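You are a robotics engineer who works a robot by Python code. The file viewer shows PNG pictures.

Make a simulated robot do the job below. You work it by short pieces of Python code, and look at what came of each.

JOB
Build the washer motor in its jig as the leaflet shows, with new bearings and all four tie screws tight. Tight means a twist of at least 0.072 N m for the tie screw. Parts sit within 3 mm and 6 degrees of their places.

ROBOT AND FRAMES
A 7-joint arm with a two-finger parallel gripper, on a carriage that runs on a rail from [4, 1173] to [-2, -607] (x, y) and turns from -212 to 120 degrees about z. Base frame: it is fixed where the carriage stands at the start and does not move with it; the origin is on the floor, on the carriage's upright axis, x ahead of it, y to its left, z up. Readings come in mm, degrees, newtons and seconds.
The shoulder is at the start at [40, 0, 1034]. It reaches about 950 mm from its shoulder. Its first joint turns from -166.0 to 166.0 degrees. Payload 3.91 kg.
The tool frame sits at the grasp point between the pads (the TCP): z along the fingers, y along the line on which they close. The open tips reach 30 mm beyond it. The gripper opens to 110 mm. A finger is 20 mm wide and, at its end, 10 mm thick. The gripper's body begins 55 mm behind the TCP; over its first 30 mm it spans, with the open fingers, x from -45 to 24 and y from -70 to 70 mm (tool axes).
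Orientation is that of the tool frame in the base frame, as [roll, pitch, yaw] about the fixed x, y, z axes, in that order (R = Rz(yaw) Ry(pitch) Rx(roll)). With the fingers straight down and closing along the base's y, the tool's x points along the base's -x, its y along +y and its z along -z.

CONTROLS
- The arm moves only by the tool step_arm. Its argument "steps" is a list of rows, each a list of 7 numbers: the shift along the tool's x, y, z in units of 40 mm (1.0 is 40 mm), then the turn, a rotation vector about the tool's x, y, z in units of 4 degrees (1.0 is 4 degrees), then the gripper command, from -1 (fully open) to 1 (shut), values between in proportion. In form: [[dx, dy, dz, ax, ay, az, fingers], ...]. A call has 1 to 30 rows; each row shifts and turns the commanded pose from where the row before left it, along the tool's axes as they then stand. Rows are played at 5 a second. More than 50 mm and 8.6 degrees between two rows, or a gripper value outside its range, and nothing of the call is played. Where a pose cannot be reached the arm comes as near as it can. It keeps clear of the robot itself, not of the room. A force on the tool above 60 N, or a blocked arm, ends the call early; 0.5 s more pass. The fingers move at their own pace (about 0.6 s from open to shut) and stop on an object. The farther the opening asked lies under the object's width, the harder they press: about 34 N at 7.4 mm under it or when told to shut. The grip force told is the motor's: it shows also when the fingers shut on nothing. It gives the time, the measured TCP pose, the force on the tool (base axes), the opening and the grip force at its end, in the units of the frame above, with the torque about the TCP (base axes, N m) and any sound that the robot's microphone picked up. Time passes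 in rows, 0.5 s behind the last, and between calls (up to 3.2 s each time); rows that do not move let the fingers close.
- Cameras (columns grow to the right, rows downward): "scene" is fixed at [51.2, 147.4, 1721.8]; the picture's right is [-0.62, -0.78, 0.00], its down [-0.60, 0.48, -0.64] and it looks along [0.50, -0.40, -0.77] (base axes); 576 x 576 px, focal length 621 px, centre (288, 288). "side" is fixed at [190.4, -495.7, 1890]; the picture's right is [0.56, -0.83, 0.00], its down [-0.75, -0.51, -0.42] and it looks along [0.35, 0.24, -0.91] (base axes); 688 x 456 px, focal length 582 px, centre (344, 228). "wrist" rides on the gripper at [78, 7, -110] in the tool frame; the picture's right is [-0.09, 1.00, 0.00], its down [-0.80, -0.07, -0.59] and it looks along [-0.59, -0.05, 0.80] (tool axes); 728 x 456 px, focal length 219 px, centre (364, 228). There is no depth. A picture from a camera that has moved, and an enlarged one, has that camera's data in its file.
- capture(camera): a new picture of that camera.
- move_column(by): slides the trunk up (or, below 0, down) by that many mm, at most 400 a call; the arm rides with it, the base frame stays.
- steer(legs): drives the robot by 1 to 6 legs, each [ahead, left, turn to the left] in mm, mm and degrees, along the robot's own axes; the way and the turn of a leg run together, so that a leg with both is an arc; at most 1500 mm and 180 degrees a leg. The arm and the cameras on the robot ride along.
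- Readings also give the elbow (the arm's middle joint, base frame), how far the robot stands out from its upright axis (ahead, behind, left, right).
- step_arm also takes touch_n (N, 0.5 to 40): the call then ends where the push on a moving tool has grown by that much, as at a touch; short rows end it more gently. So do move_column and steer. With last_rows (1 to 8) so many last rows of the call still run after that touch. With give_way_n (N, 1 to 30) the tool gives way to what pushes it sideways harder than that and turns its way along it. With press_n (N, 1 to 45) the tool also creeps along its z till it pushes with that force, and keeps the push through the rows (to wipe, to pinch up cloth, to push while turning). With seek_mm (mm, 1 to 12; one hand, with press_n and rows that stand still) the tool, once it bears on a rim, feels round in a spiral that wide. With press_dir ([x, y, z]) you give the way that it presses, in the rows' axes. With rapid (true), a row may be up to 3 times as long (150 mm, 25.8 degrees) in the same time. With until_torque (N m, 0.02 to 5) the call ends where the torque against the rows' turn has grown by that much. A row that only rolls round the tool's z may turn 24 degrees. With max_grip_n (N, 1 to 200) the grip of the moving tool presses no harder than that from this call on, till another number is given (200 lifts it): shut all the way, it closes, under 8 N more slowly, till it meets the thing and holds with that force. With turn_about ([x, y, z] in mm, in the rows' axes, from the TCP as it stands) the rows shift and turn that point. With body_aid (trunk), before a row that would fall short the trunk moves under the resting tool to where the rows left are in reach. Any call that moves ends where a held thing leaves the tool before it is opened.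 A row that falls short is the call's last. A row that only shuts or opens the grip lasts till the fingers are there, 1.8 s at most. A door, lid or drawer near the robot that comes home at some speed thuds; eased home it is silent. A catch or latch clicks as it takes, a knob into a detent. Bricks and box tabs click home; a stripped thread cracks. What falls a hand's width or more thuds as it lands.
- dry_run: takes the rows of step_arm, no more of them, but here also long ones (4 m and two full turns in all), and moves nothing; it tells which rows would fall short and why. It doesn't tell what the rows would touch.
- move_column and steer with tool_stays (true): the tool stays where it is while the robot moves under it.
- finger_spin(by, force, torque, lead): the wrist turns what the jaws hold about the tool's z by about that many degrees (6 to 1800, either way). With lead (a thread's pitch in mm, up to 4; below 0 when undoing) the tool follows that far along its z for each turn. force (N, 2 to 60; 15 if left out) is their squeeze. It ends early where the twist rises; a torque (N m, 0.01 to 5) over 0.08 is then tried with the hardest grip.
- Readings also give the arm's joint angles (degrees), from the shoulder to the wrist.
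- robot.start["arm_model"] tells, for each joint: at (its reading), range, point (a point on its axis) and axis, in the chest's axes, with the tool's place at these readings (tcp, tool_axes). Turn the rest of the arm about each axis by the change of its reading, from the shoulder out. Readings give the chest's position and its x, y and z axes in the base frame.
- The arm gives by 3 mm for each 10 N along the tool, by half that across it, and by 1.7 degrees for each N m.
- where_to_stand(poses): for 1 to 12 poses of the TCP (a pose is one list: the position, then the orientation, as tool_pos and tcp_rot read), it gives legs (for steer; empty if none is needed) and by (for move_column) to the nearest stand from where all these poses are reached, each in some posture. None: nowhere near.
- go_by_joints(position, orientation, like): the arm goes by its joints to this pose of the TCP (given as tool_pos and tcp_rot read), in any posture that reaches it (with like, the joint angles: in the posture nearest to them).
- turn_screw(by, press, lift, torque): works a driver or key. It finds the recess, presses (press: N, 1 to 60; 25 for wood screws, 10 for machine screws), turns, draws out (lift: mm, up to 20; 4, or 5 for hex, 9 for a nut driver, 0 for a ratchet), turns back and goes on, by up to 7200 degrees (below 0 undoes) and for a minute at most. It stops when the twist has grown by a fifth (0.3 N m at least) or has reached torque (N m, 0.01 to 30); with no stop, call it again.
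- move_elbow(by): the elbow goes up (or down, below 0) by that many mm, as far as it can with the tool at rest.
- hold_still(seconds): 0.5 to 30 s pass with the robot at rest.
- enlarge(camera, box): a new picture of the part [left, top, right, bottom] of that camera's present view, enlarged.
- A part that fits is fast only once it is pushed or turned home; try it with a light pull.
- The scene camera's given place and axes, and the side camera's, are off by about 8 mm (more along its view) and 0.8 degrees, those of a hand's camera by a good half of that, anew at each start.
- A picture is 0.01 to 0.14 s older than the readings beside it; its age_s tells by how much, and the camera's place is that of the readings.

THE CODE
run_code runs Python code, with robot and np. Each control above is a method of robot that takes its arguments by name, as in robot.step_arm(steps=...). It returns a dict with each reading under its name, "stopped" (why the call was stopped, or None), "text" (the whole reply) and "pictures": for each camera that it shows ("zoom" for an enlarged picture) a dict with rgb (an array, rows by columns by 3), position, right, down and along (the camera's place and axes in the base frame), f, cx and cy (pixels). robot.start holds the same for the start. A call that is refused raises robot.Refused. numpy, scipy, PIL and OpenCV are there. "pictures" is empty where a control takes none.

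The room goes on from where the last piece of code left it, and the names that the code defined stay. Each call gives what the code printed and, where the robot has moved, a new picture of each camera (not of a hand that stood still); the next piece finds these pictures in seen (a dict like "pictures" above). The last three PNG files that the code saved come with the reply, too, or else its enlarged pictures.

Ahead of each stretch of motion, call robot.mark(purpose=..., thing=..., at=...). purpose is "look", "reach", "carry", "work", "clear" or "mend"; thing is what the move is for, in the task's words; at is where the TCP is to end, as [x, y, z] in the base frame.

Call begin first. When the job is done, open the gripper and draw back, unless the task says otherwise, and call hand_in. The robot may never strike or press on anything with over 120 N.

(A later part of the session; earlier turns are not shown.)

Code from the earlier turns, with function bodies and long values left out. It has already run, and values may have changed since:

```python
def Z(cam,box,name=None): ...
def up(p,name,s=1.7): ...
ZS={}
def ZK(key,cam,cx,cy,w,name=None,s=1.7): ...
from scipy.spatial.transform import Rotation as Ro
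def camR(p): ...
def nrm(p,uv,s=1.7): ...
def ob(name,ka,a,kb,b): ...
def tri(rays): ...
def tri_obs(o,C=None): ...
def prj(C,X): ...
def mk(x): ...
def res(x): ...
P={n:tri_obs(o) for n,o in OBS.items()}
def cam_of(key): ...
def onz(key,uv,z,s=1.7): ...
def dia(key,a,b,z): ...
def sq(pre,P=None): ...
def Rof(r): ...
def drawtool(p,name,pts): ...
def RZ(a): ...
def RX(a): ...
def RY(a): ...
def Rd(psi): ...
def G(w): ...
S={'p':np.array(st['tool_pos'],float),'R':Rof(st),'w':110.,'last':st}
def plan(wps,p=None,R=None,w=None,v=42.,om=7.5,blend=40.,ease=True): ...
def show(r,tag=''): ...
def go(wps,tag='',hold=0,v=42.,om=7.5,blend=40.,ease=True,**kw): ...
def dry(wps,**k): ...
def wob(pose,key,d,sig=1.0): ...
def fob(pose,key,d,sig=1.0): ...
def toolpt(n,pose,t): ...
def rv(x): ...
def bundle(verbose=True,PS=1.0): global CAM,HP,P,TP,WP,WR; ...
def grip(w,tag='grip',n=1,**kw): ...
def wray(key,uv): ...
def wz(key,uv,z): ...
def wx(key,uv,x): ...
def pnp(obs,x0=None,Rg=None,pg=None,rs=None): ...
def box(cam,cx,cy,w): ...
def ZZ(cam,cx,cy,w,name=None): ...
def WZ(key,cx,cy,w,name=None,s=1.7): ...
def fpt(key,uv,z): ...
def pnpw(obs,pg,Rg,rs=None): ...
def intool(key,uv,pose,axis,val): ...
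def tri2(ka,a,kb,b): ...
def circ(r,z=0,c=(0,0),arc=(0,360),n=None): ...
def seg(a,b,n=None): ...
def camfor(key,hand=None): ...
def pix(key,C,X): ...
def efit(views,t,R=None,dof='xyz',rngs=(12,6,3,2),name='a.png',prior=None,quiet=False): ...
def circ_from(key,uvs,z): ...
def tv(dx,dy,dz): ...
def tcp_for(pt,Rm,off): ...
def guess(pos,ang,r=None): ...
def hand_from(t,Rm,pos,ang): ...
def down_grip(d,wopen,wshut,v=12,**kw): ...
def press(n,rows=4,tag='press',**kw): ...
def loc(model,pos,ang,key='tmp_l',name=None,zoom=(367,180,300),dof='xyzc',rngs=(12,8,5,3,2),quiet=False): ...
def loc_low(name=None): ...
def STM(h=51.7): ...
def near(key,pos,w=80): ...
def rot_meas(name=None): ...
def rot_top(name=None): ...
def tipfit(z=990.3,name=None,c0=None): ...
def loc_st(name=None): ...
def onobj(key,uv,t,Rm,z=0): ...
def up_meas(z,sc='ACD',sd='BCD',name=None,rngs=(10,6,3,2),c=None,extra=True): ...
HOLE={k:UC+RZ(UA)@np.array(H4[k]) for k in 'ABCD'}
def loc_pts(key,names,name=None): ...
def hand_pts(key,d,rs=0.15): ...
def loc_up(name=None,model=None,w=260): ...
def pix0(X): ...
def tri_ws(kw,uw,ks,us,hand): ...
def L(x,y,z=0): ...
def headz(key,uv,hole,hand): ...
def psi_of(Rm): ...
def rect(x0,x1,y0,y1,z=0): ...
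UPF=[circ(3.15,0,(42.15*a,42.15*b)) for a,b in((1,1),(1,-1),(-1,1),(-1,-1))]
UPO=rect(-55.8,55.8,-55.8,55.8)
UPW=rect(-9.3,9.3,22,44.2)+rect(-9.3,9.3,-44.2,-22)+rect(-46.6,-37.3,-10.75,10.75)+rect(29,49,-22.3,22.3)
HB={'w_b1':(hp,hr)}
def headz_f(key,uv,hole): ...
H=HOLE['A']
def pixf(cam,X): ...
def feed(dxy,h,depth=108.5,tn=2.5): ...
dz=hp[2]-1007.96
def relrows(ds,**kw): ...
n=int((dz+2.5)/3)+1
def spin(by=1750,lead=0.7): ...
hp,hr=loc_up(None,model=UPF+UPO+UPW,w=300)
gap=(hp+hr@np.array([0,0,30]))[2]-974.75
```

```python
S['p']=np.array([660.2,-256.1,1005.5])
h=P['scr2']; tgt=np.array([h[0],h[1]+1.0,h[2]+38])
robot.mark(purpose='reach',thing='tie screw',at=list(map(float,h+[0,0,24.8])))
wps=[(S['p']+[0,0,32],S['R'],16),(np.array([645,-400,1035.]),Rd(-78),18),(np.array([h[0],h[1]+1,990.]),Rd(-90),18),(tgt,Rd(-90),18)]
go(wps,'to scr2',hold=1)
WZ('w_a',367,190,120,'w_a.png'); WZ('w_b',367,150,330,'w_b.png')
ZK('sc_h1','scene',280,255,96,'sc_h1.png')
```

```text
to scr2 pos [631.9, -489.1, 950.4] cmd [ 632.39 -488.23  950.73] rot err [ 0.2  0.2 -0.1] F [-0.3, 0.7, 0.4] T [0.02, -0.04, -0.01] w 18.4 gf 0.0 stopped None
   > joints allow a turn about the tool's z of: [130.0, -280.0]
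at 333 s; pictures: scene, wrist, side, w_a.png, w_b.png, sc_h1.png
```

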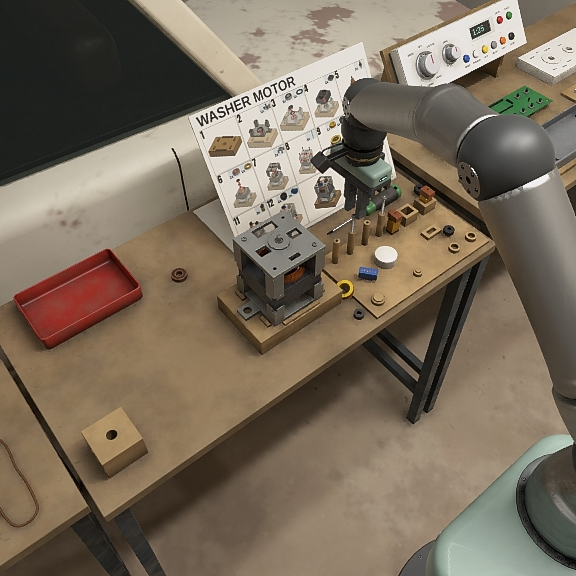

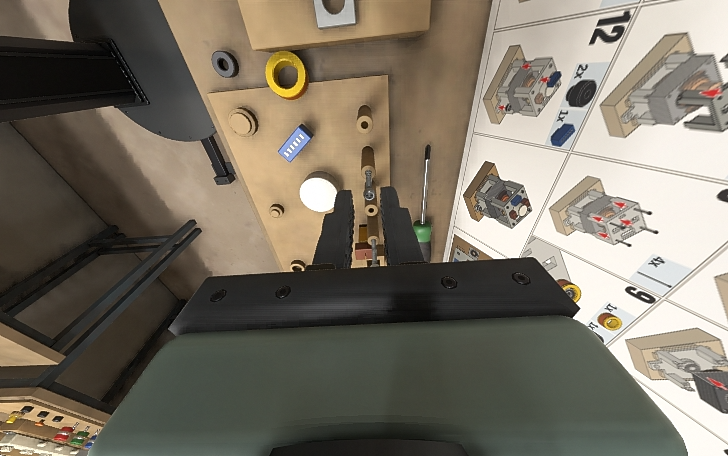

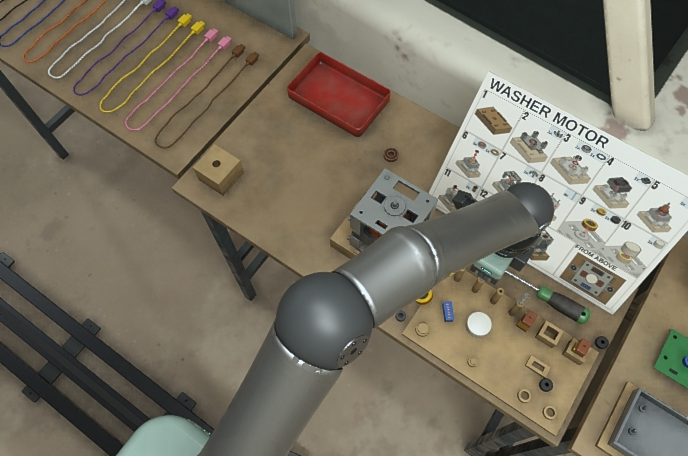

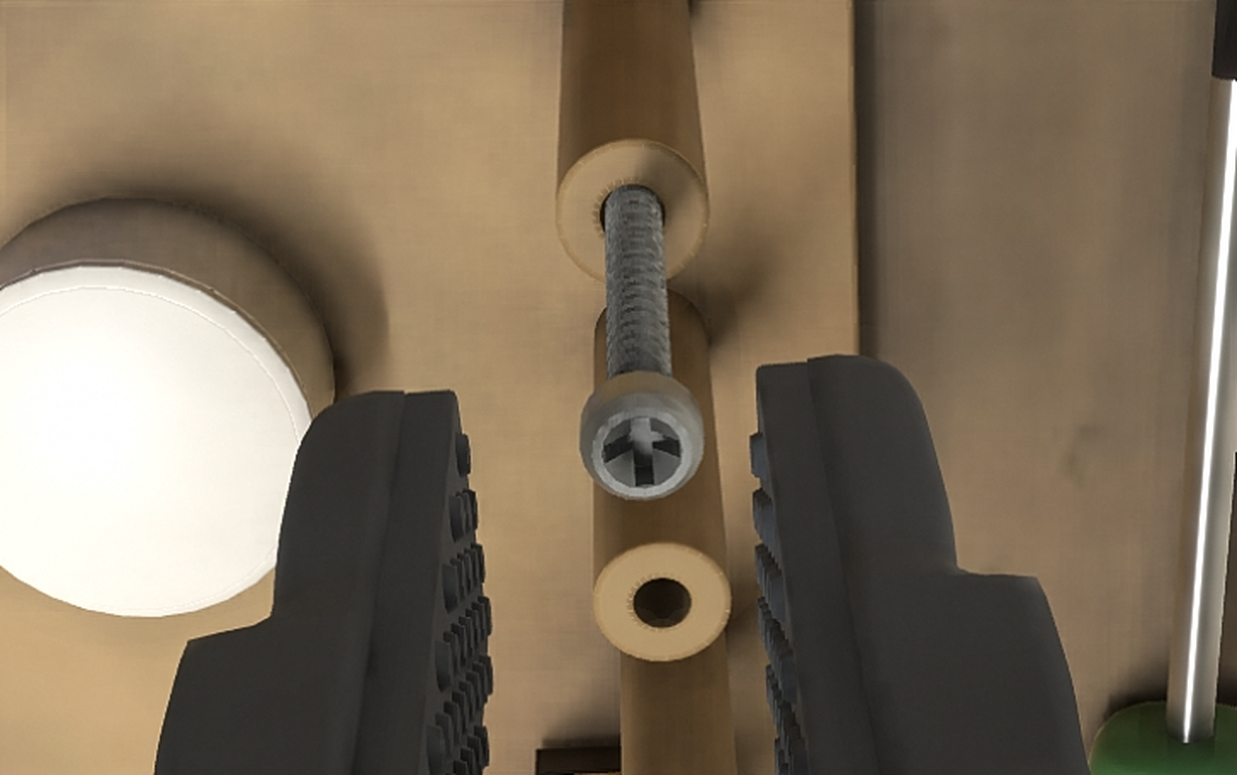

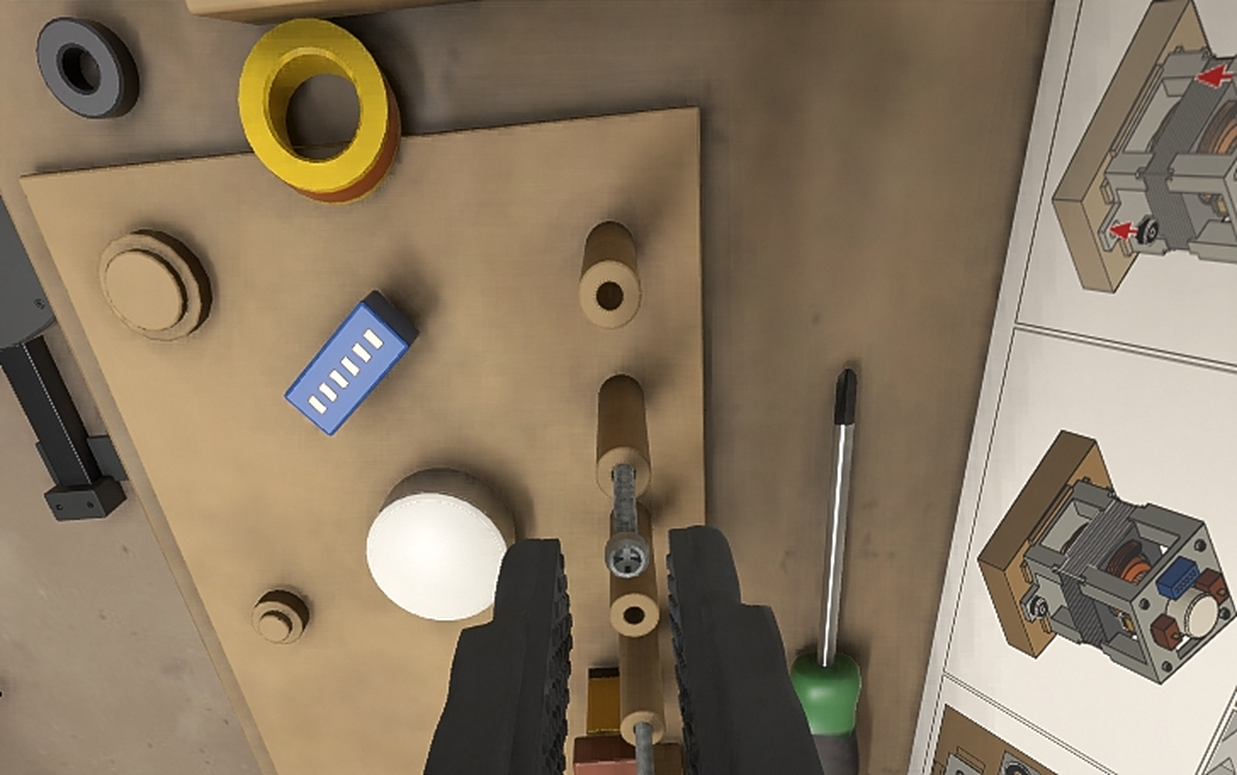

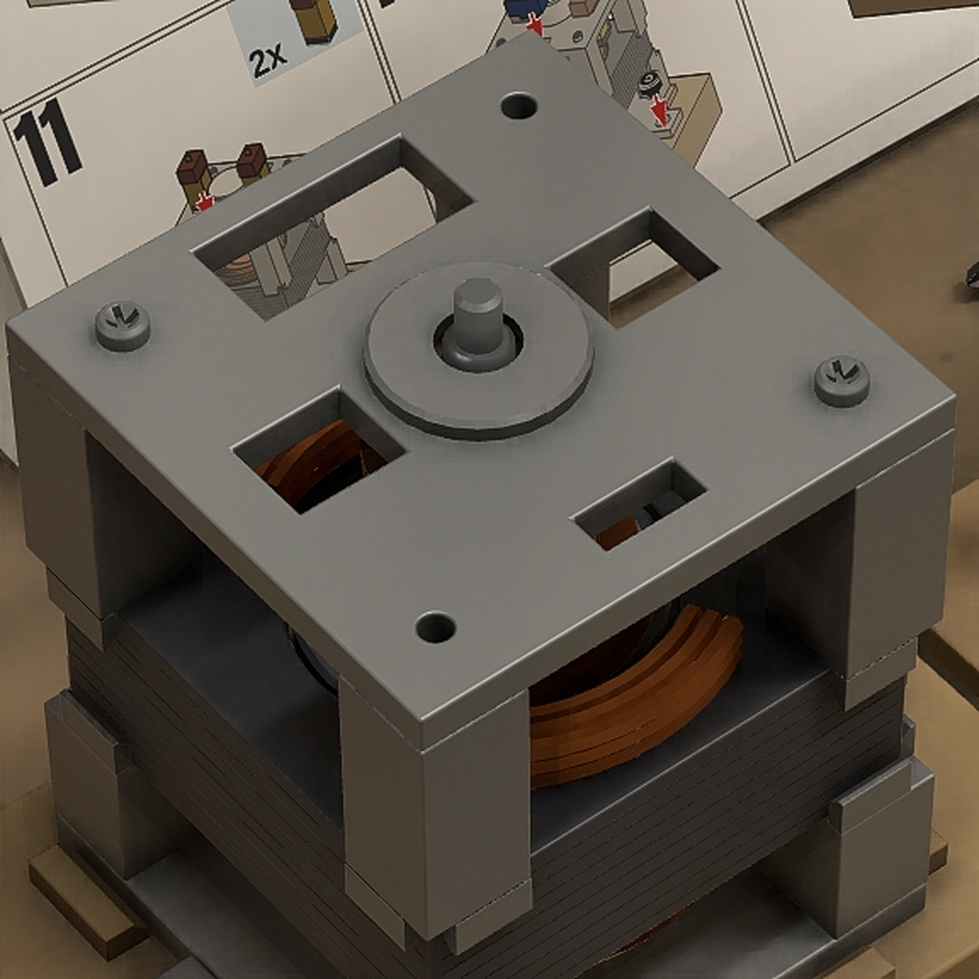

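```python
print(headz_f('sc_h1',(122,316),HOLE['A']))
T=lambda n: np.r_[P[n][:2],869.5]
hp,hr=hand_pts('w_b',[('scr2',(627,560)),(T('scr1'),(609,295)),(T('scr2'),(623,471)),(T('scr3'),(634,614)),(T('scr4'),(642,728)),('bdA',(699,108)),('bdD',(21,177))],rs=0.2)
print(hp,np.degrees(Ro.from_matrix(hr@Rd(-90).T).as_rotvec()))
ZS['w_b2']=ZS['w_b']; HB['w_b2']=(hp,hr)
WZ('w_coil2',265,75,120); HB['w_coil2']=(hp,hr)
WZ('w_con2',305,165,120); HB['w_con2']=(hp,hr)
z=(hr.T@(P['scr2']-hp))[2]; q=wz('w_a',(643,454),z); print(hr.T@(P['scr2']-hp),q)
down_grip((q[0]+0.2,q[1]-0.1,z-25.0),18,0)
WZ('w_a',367,200,120,'w_a.png')
```

```text
(array([ 659.99, -256.68,  978.37]), np.float64(3.6239350514787247))
res [-0.7  -1.87  0.34 -0.02  0.35  2.92 -0.64  0.27  0.9  -0.02 -0.22 -0.39  0.2  -0.52 -0.48 -0.52 -0.42]
[ 630.72 -489.52  950.92] [ 0.04  0.25 -0.16]
[ 0.27  1.84 38.18] [-0.47  2.01 38.18]
grip pos [635.3, -489.6, 937.1] cmd [ 634.3  -488.5   937.56] rot err [ 0.2  0.2 -0.1] F [0.2, -0.5, 0.3] T [-0.02, -0.04, -0.02] w 8.0 gf 33.4 stopped None
   > mean force: [-0.14, -0.03, 0.12]
   > joints allow a turn about the tool's z of: [130.0, -280.0]
at 334 s; pictures: scene, wrist, side, w_a.png
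```

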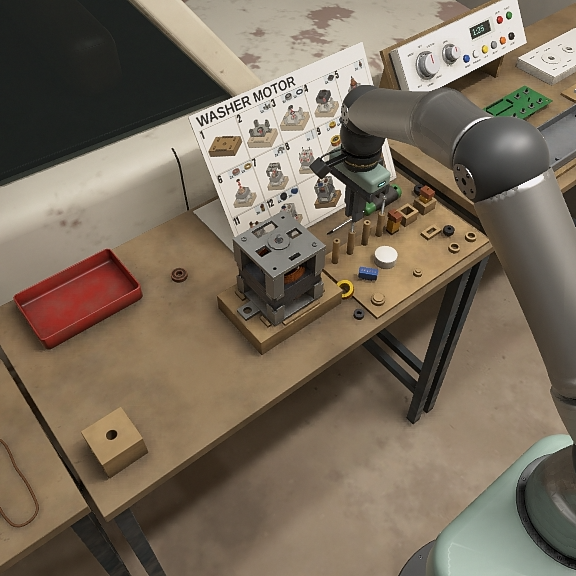

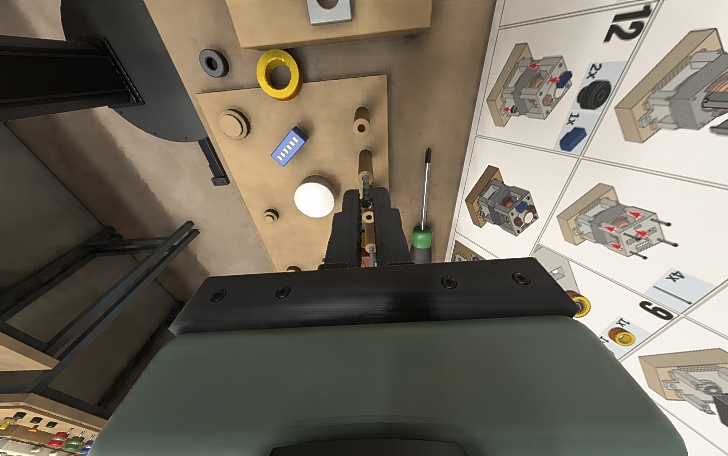

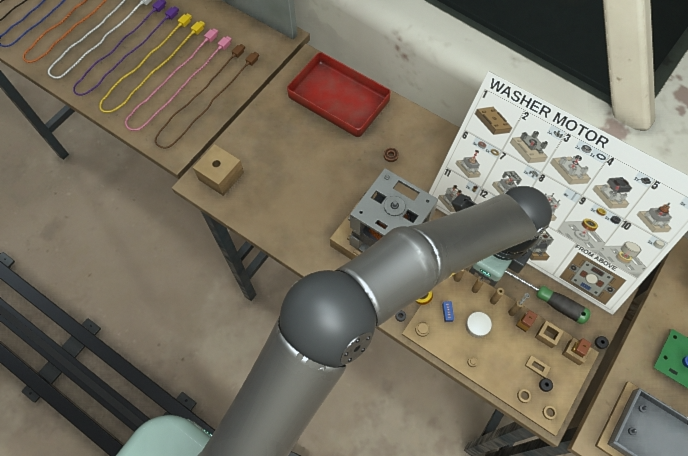

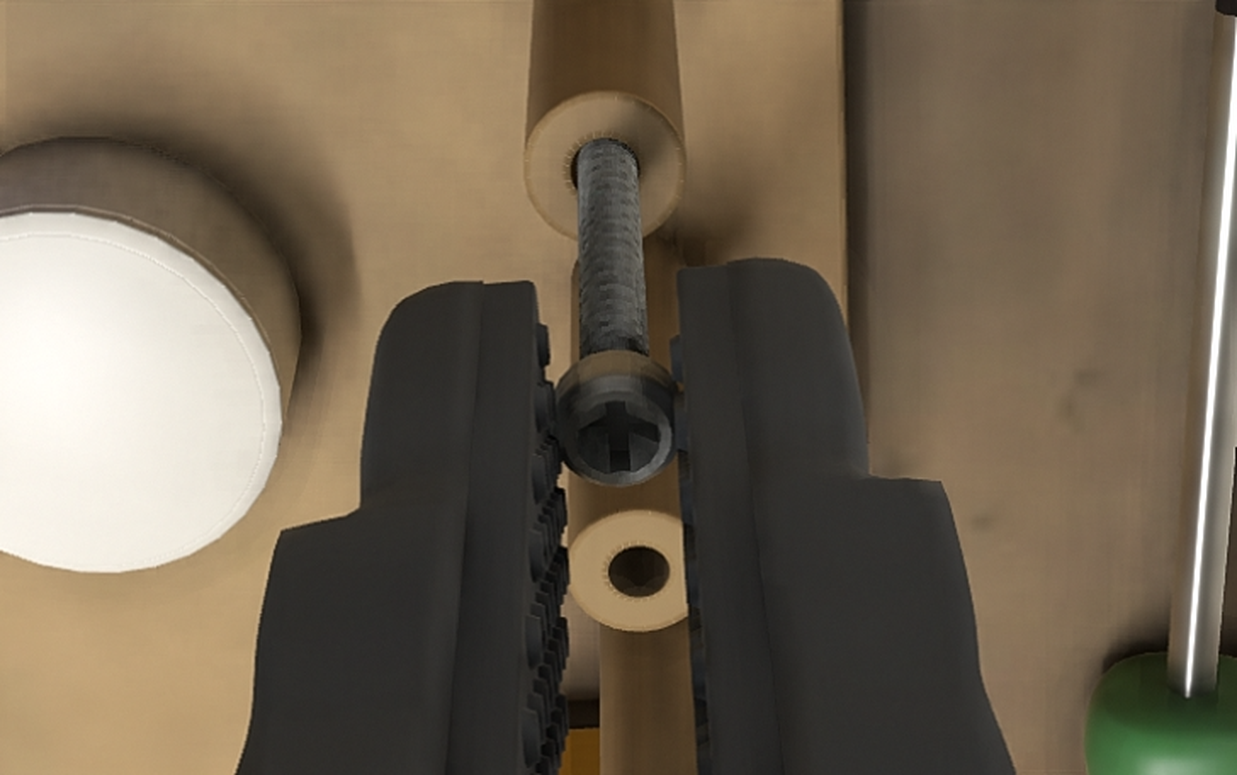

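```python
H=HOLE['D']
robot.mark(purpose='carry',thing='tie screw',at=[float(H[0]),float(H[1]),1007.5])
p=S['p'].copy()
wps=[(p+[0,0,85],None,0),(np.array([p[0]-10,p[1]+35,1125]),None,0),(np.array([H[0]+5,H[1]-30,1130]),None,0),(np.array([H[0],H[1],1115]),None,0)]
go(wps,'over D',hold=1,v=36)
hp,hr=loc_up(None,model=UPF+UPO+UPW,w=300)
WZ('w_a',367,165,120,'w_a.png')
u=pixf('scene',H+[0,0,10]); ZK('sc_t','scene',u[0],u[1],60,'sc_t.png')
```

```text
over D pos [575.3, -256.6, 1114.5] cmd [ 576.09 -256.65 1115.  ] rot err [ 0.2  0.2 -0.1] F [0.2, 0.1, 0.6] T [0.01, -0.01, 0.0] w 8.0 gf 34.2 stopped None
   > joints allow a turn about the tool's z of: [80.0, -310.0]
fit [-41.09  44.01 140.09] rot [-0.   -0.    0.08] inl 374 / 448
hand [ 575.32 -257.65 1115.16] read [575.3, -256.6, 1114.5]
at 337 s; pictures: scene, wrist, side, w_a.png, sc_t.png
```

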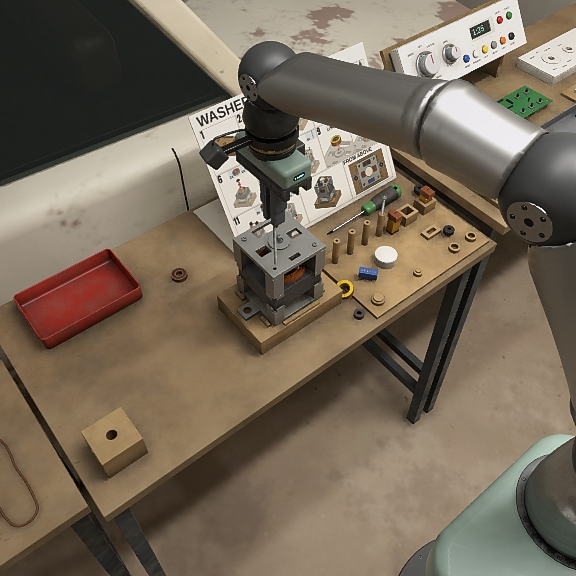

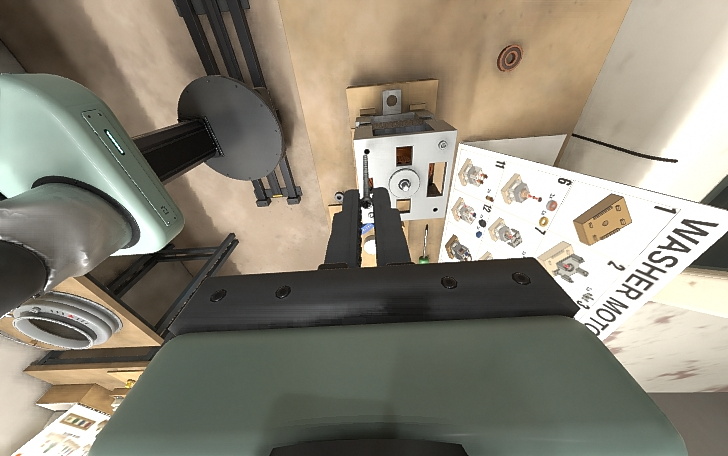

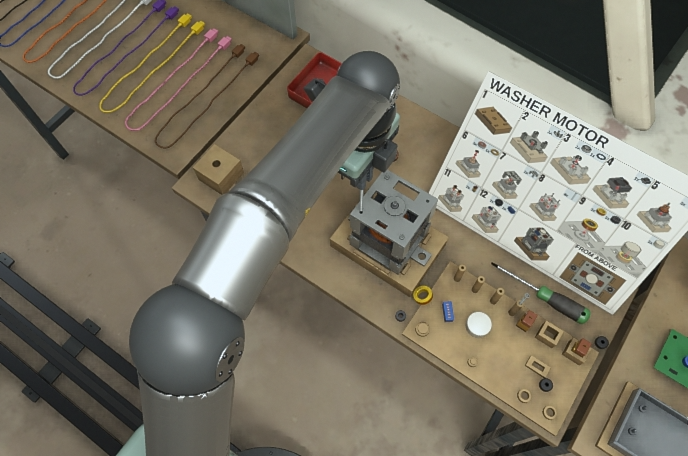

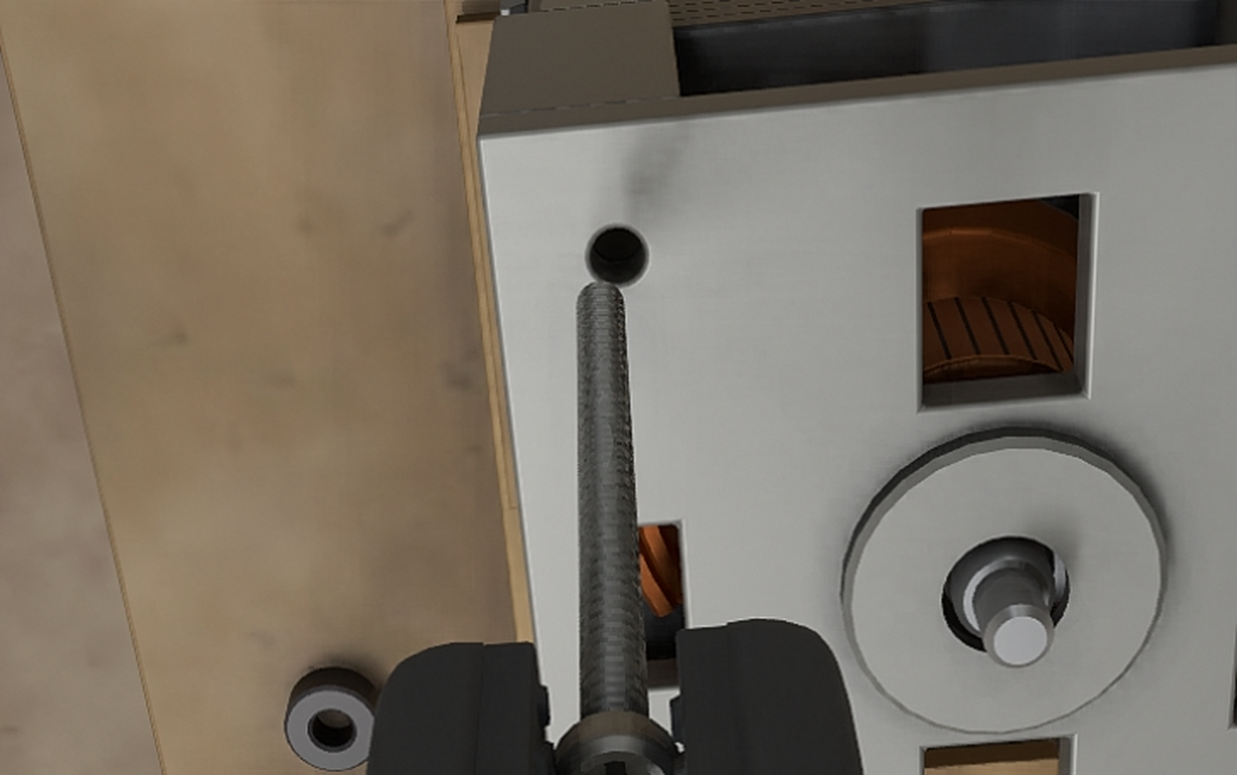

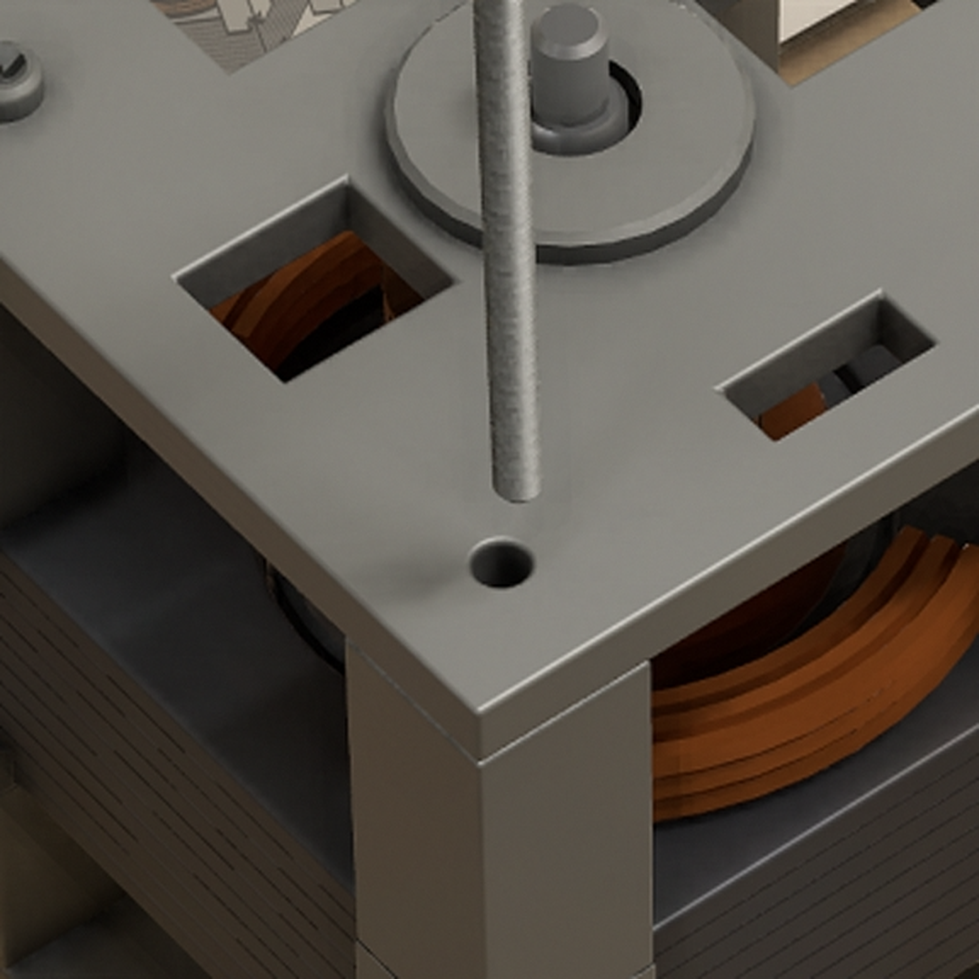

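```python
X,e=tri_ws('w_a',(600,301),'sc_t',(516,489),(hp,hr)); Hh,e2=tri_ws('w_a',(617,256),'sc_t',(501,563),(hp,hr))
d=X-Hh; print(X,e,Hh,e2,'tip-hole',d,'tip in tool',hr.T@(X-hp), 'head',hp+hr@np.array([-.3,0,25.5])-H)
def feed2(d,hd,tn=3.5):
    # d: tip minus hole; hd: head minus hole (xy); the head ends on the hole's axis
    h=d[2]; ds=[(-d[0],-d[1],-(h-3.5)),(0,0,-1.5),(0,0,-2),(0,0,-2),(0,0,-3)]
    rest=np.array([d[0]-hd[0],d[1]-hd[1]]); 
    ds+=[(rest[0]/8,rest[1]/8,-10)]*8+[(0,0,-5)]+[(0,0,-2.5)]*4
    return relrows(ds,touch_n=tn)
hd=(hp+hr@np.array([-.3,0,25.5])-H)[:2]
assert e<0.8 and np.linalg.norm(d[:2])<4
r=feed2(d,hd)
hp,hr=loc_up(None,model=UPF+UPO+UPW,w=300)
WZ('w_a',367,200,120,'w_a.png')
```

```text
[ 574.11 -257.36  987.28] 0.04273421590183763 [ 576.02 -256.68  975.03] 0.08080718508312633 tip-hole [-1.92 -0.68 12.24] tip in tool [  0.06  -0.5  127.89] head [ -0.91  -1.26 114.91]
rel pos [577.0, -256.2, 1005.3] cmd [ 577.  -256.2 1005.3] rot err [ 0.1  0.2 -0.1] F [-0.9, -0.8, 0.3] T [-0.07, -0.03, 0.01] w 8.0 gf 34.3 stopped stopped in row 18: the force on the tool changed by as much as was asked; the commanded pose now lies on the row's line, as far along as the tool got
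   > joints allow a turn about the tool's z of: [110.0, -320.0]
   > stopped in row 18: the force on the tool changed by as much as was asked; the commanded pose now lies on the row's line, as far along as the tool got
fit [-42.05  42.92  30.57] rot [ 0.   -0.    0.36] inl 228 / 448
hand [ 575.59 -256.65 1005.56] read [577.0, -256.2, 1005.3]
at 343 s; pictures: scene, wrist, side, w_a.png
```

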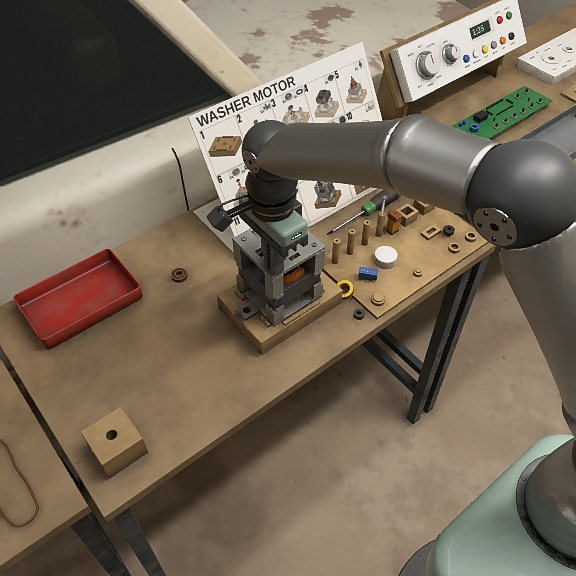

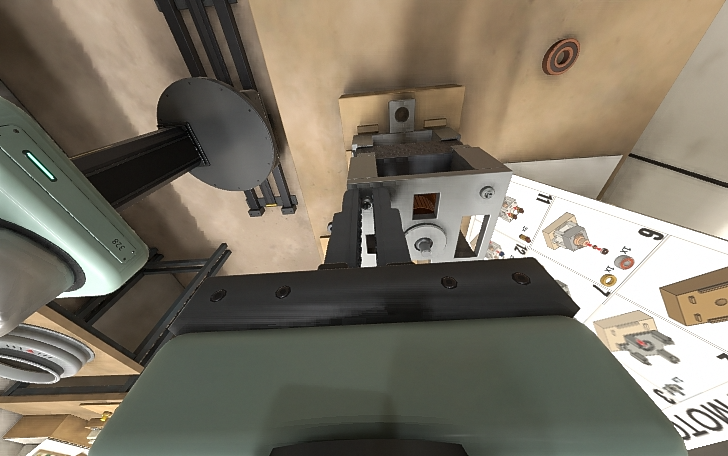

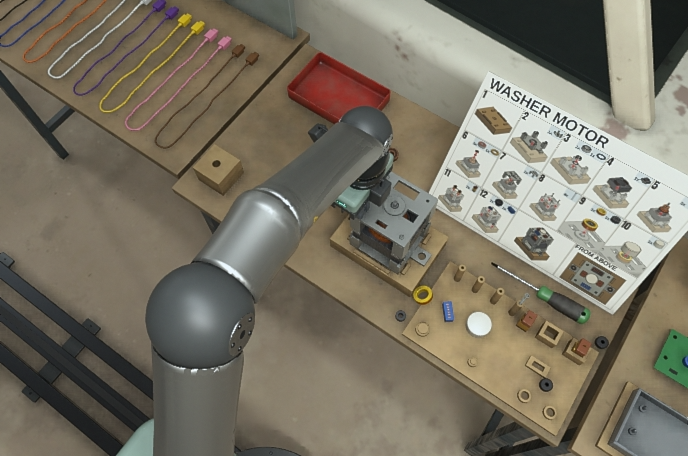

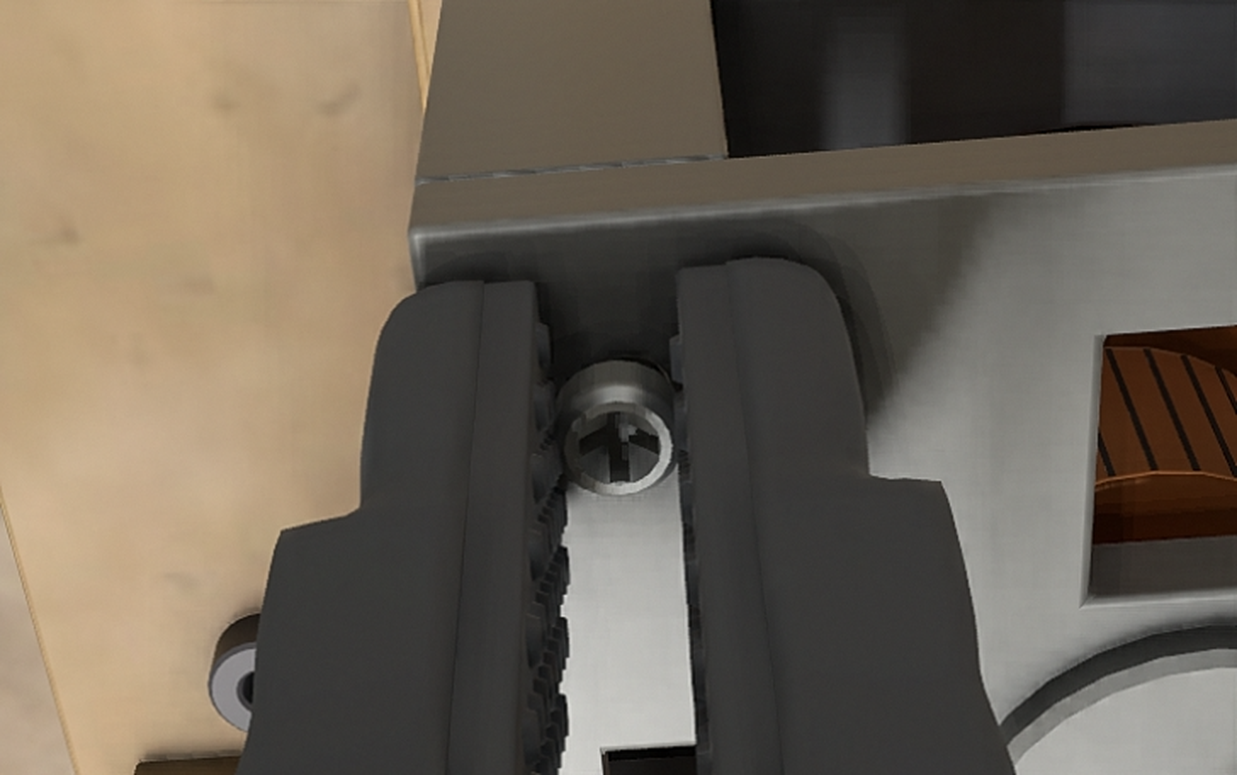

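```python
robot.mark(purpose='work',thing='tie screw',at=[float(H[0]),float(H[1]),1005.4])
r=spin(by=1750,lead=0.05)
if not r['stopped']: r=spin(by=900,lead=0.05)
```

```text
time: 405.7
tool_pos: [577.8, -256.9, 1005.6]
tcp_rot: [-179.7, 0.2, -1.0]
wrist_force: [0.2, -0.3, -0.2]
mean force: [0.19, -0.15, -0.39]
ft_torque: [0.01, 0.01, 0.01]
grip_width: 15.2
grasp_force: 0.0
joint angles: [-41.5, 35.5, -44.7, 89.7, 26.9, 66.1, 172.3]
elbow: [237.8, -223.4, 1327.0]
trunk travel left (down, up): [-478.0, 112.0]
robot x, y, heading: [-1.7, -365.3, 0.1]
stands out: [683.0, 209.0, 1749.0, 453.0]
chest position: [-1.5, -364.5, 1032.5]
chest axes: [[1.0, 0.0049, 0.0], [-0.0049, 1.0, 0.0], [0.0, 0.0, 1.0]]
fingers rolled: 1170.0
strokes: 8
psi 178.9999999999796
time: 436.8
tool_pos: [577.3, -256.5, 1005.5]
tcp_rot: [-179.5, -0.2, 44.0]
wrist_force: [0.4, 0.2, -0.3]
mean force: [0.0, -0.13, 0.07]
ft_torque: [0.01, 0.0, 0.02]
grip_width: 15.4
grasp_force: 0.1
joint angles: [-32.8, 31.7, -31.0, 89.9, 18.2, 63.6, 133.7]
elbow: [240.6, -256.4, 1339.4]
trunk travel left (down, up): [-477.0, 113.0]
robot x, y, heading: [-1.7, -365.3, 0.1]
stands out: [666.0, 209.0, 1749.0, 453.0]
chest position: [-1.5, -364.5, 1032.5]
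chest axes: [[1.0, 0.0049, 0.0], [-0.0049, 1.0, 0.0], [0.0, 0.0, 1.0]]
fingers rolled: 315.0
strokes: 4
stopped: the twist at the wrist rose to the torque asked for
psi -136.0000000000025
at 437 s; pictures: scene, wrist, side, w_a.png
```

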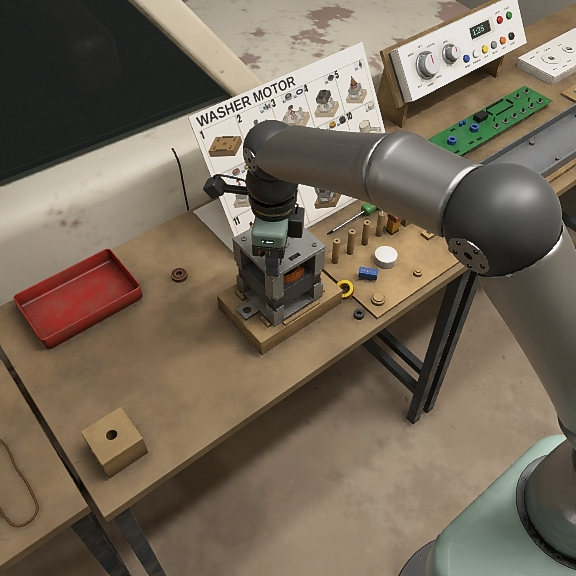

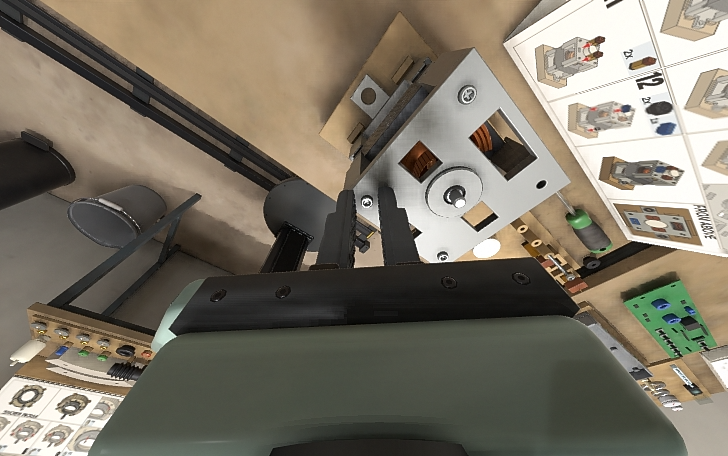

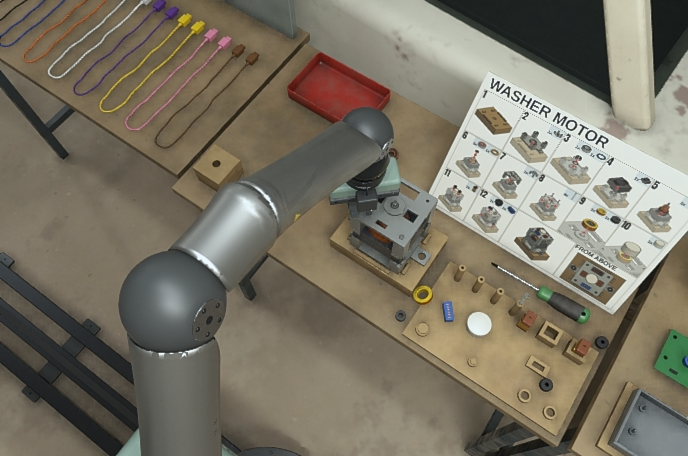

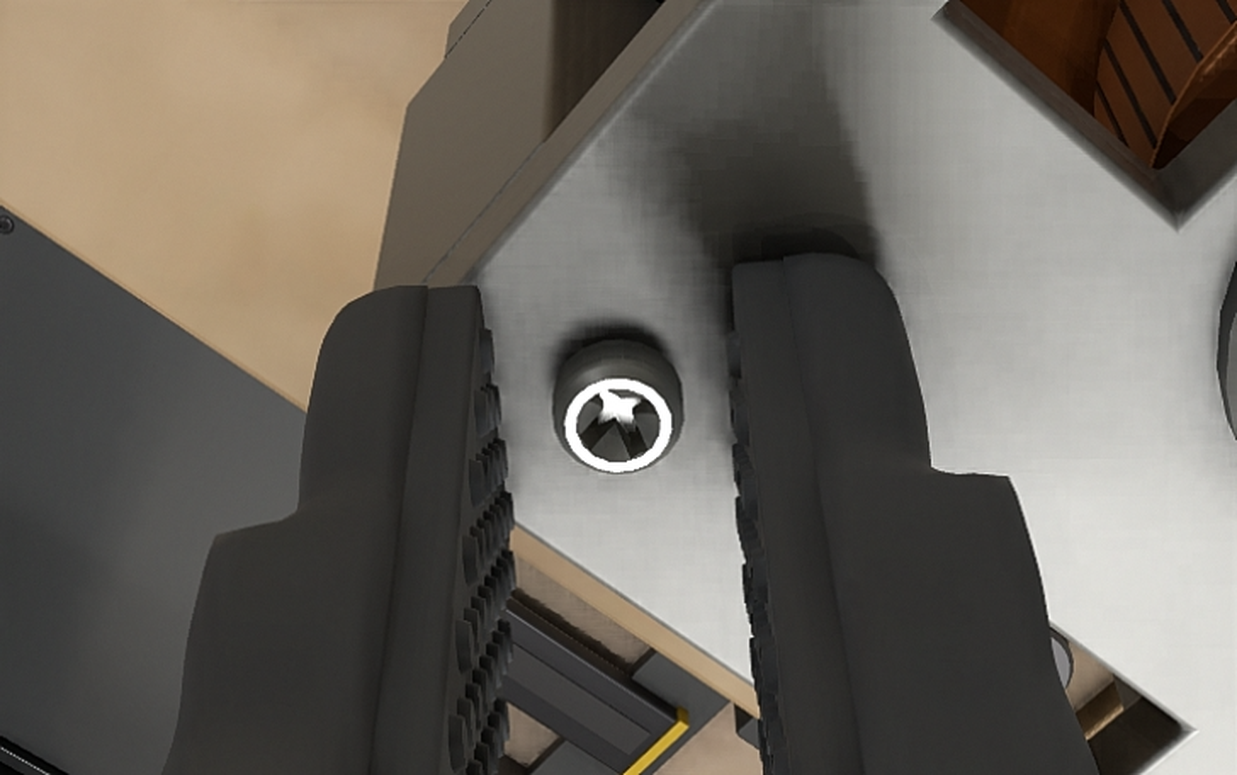

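```python
S['p']=np.array([576.3,-256.6,1005.5])
h=P['scr4']; tgt=np.array([h[0]+0.5,h[1]+1.0,h[2]+38])
robot.mark(purpose='reach',thing='tie screw',at=list(map(float,h+[0,0,24.8])))
wps=[(S['p']+[0,0,32],S['R'],16),(np.array([610,-440,1035.]),Rd(-102),18),(np.array([tgt[0],tgt[1],990.]),Rd(-90),18),(tgt,Rd(-90),18)]
go(wps,'to scr4',hold=1)
WZ('w_a',367,190,120,'w_a.png'); WZ('w_b',367,150,330,'w_b.png')
ZK('sc_h1','scene',280,255,96,'sc_h1.png')
```

```text
to scr4 pos [632.6, -569.5, 949.1] cmd [ 632.7  -568.5   950.53] rot err [ 0.  -0.3 -0. ] F [0.5, -0.5, 0.1] T [0.01, 0.02, 0.01] w 17.5 gf 0.0 stopped None
   > joints allow a turn about the tool's z of: [130.0, -270.0]
at 440 s; pictures: scene, wrist, side, w_a.png, w_b.png, sc_h1.png
```

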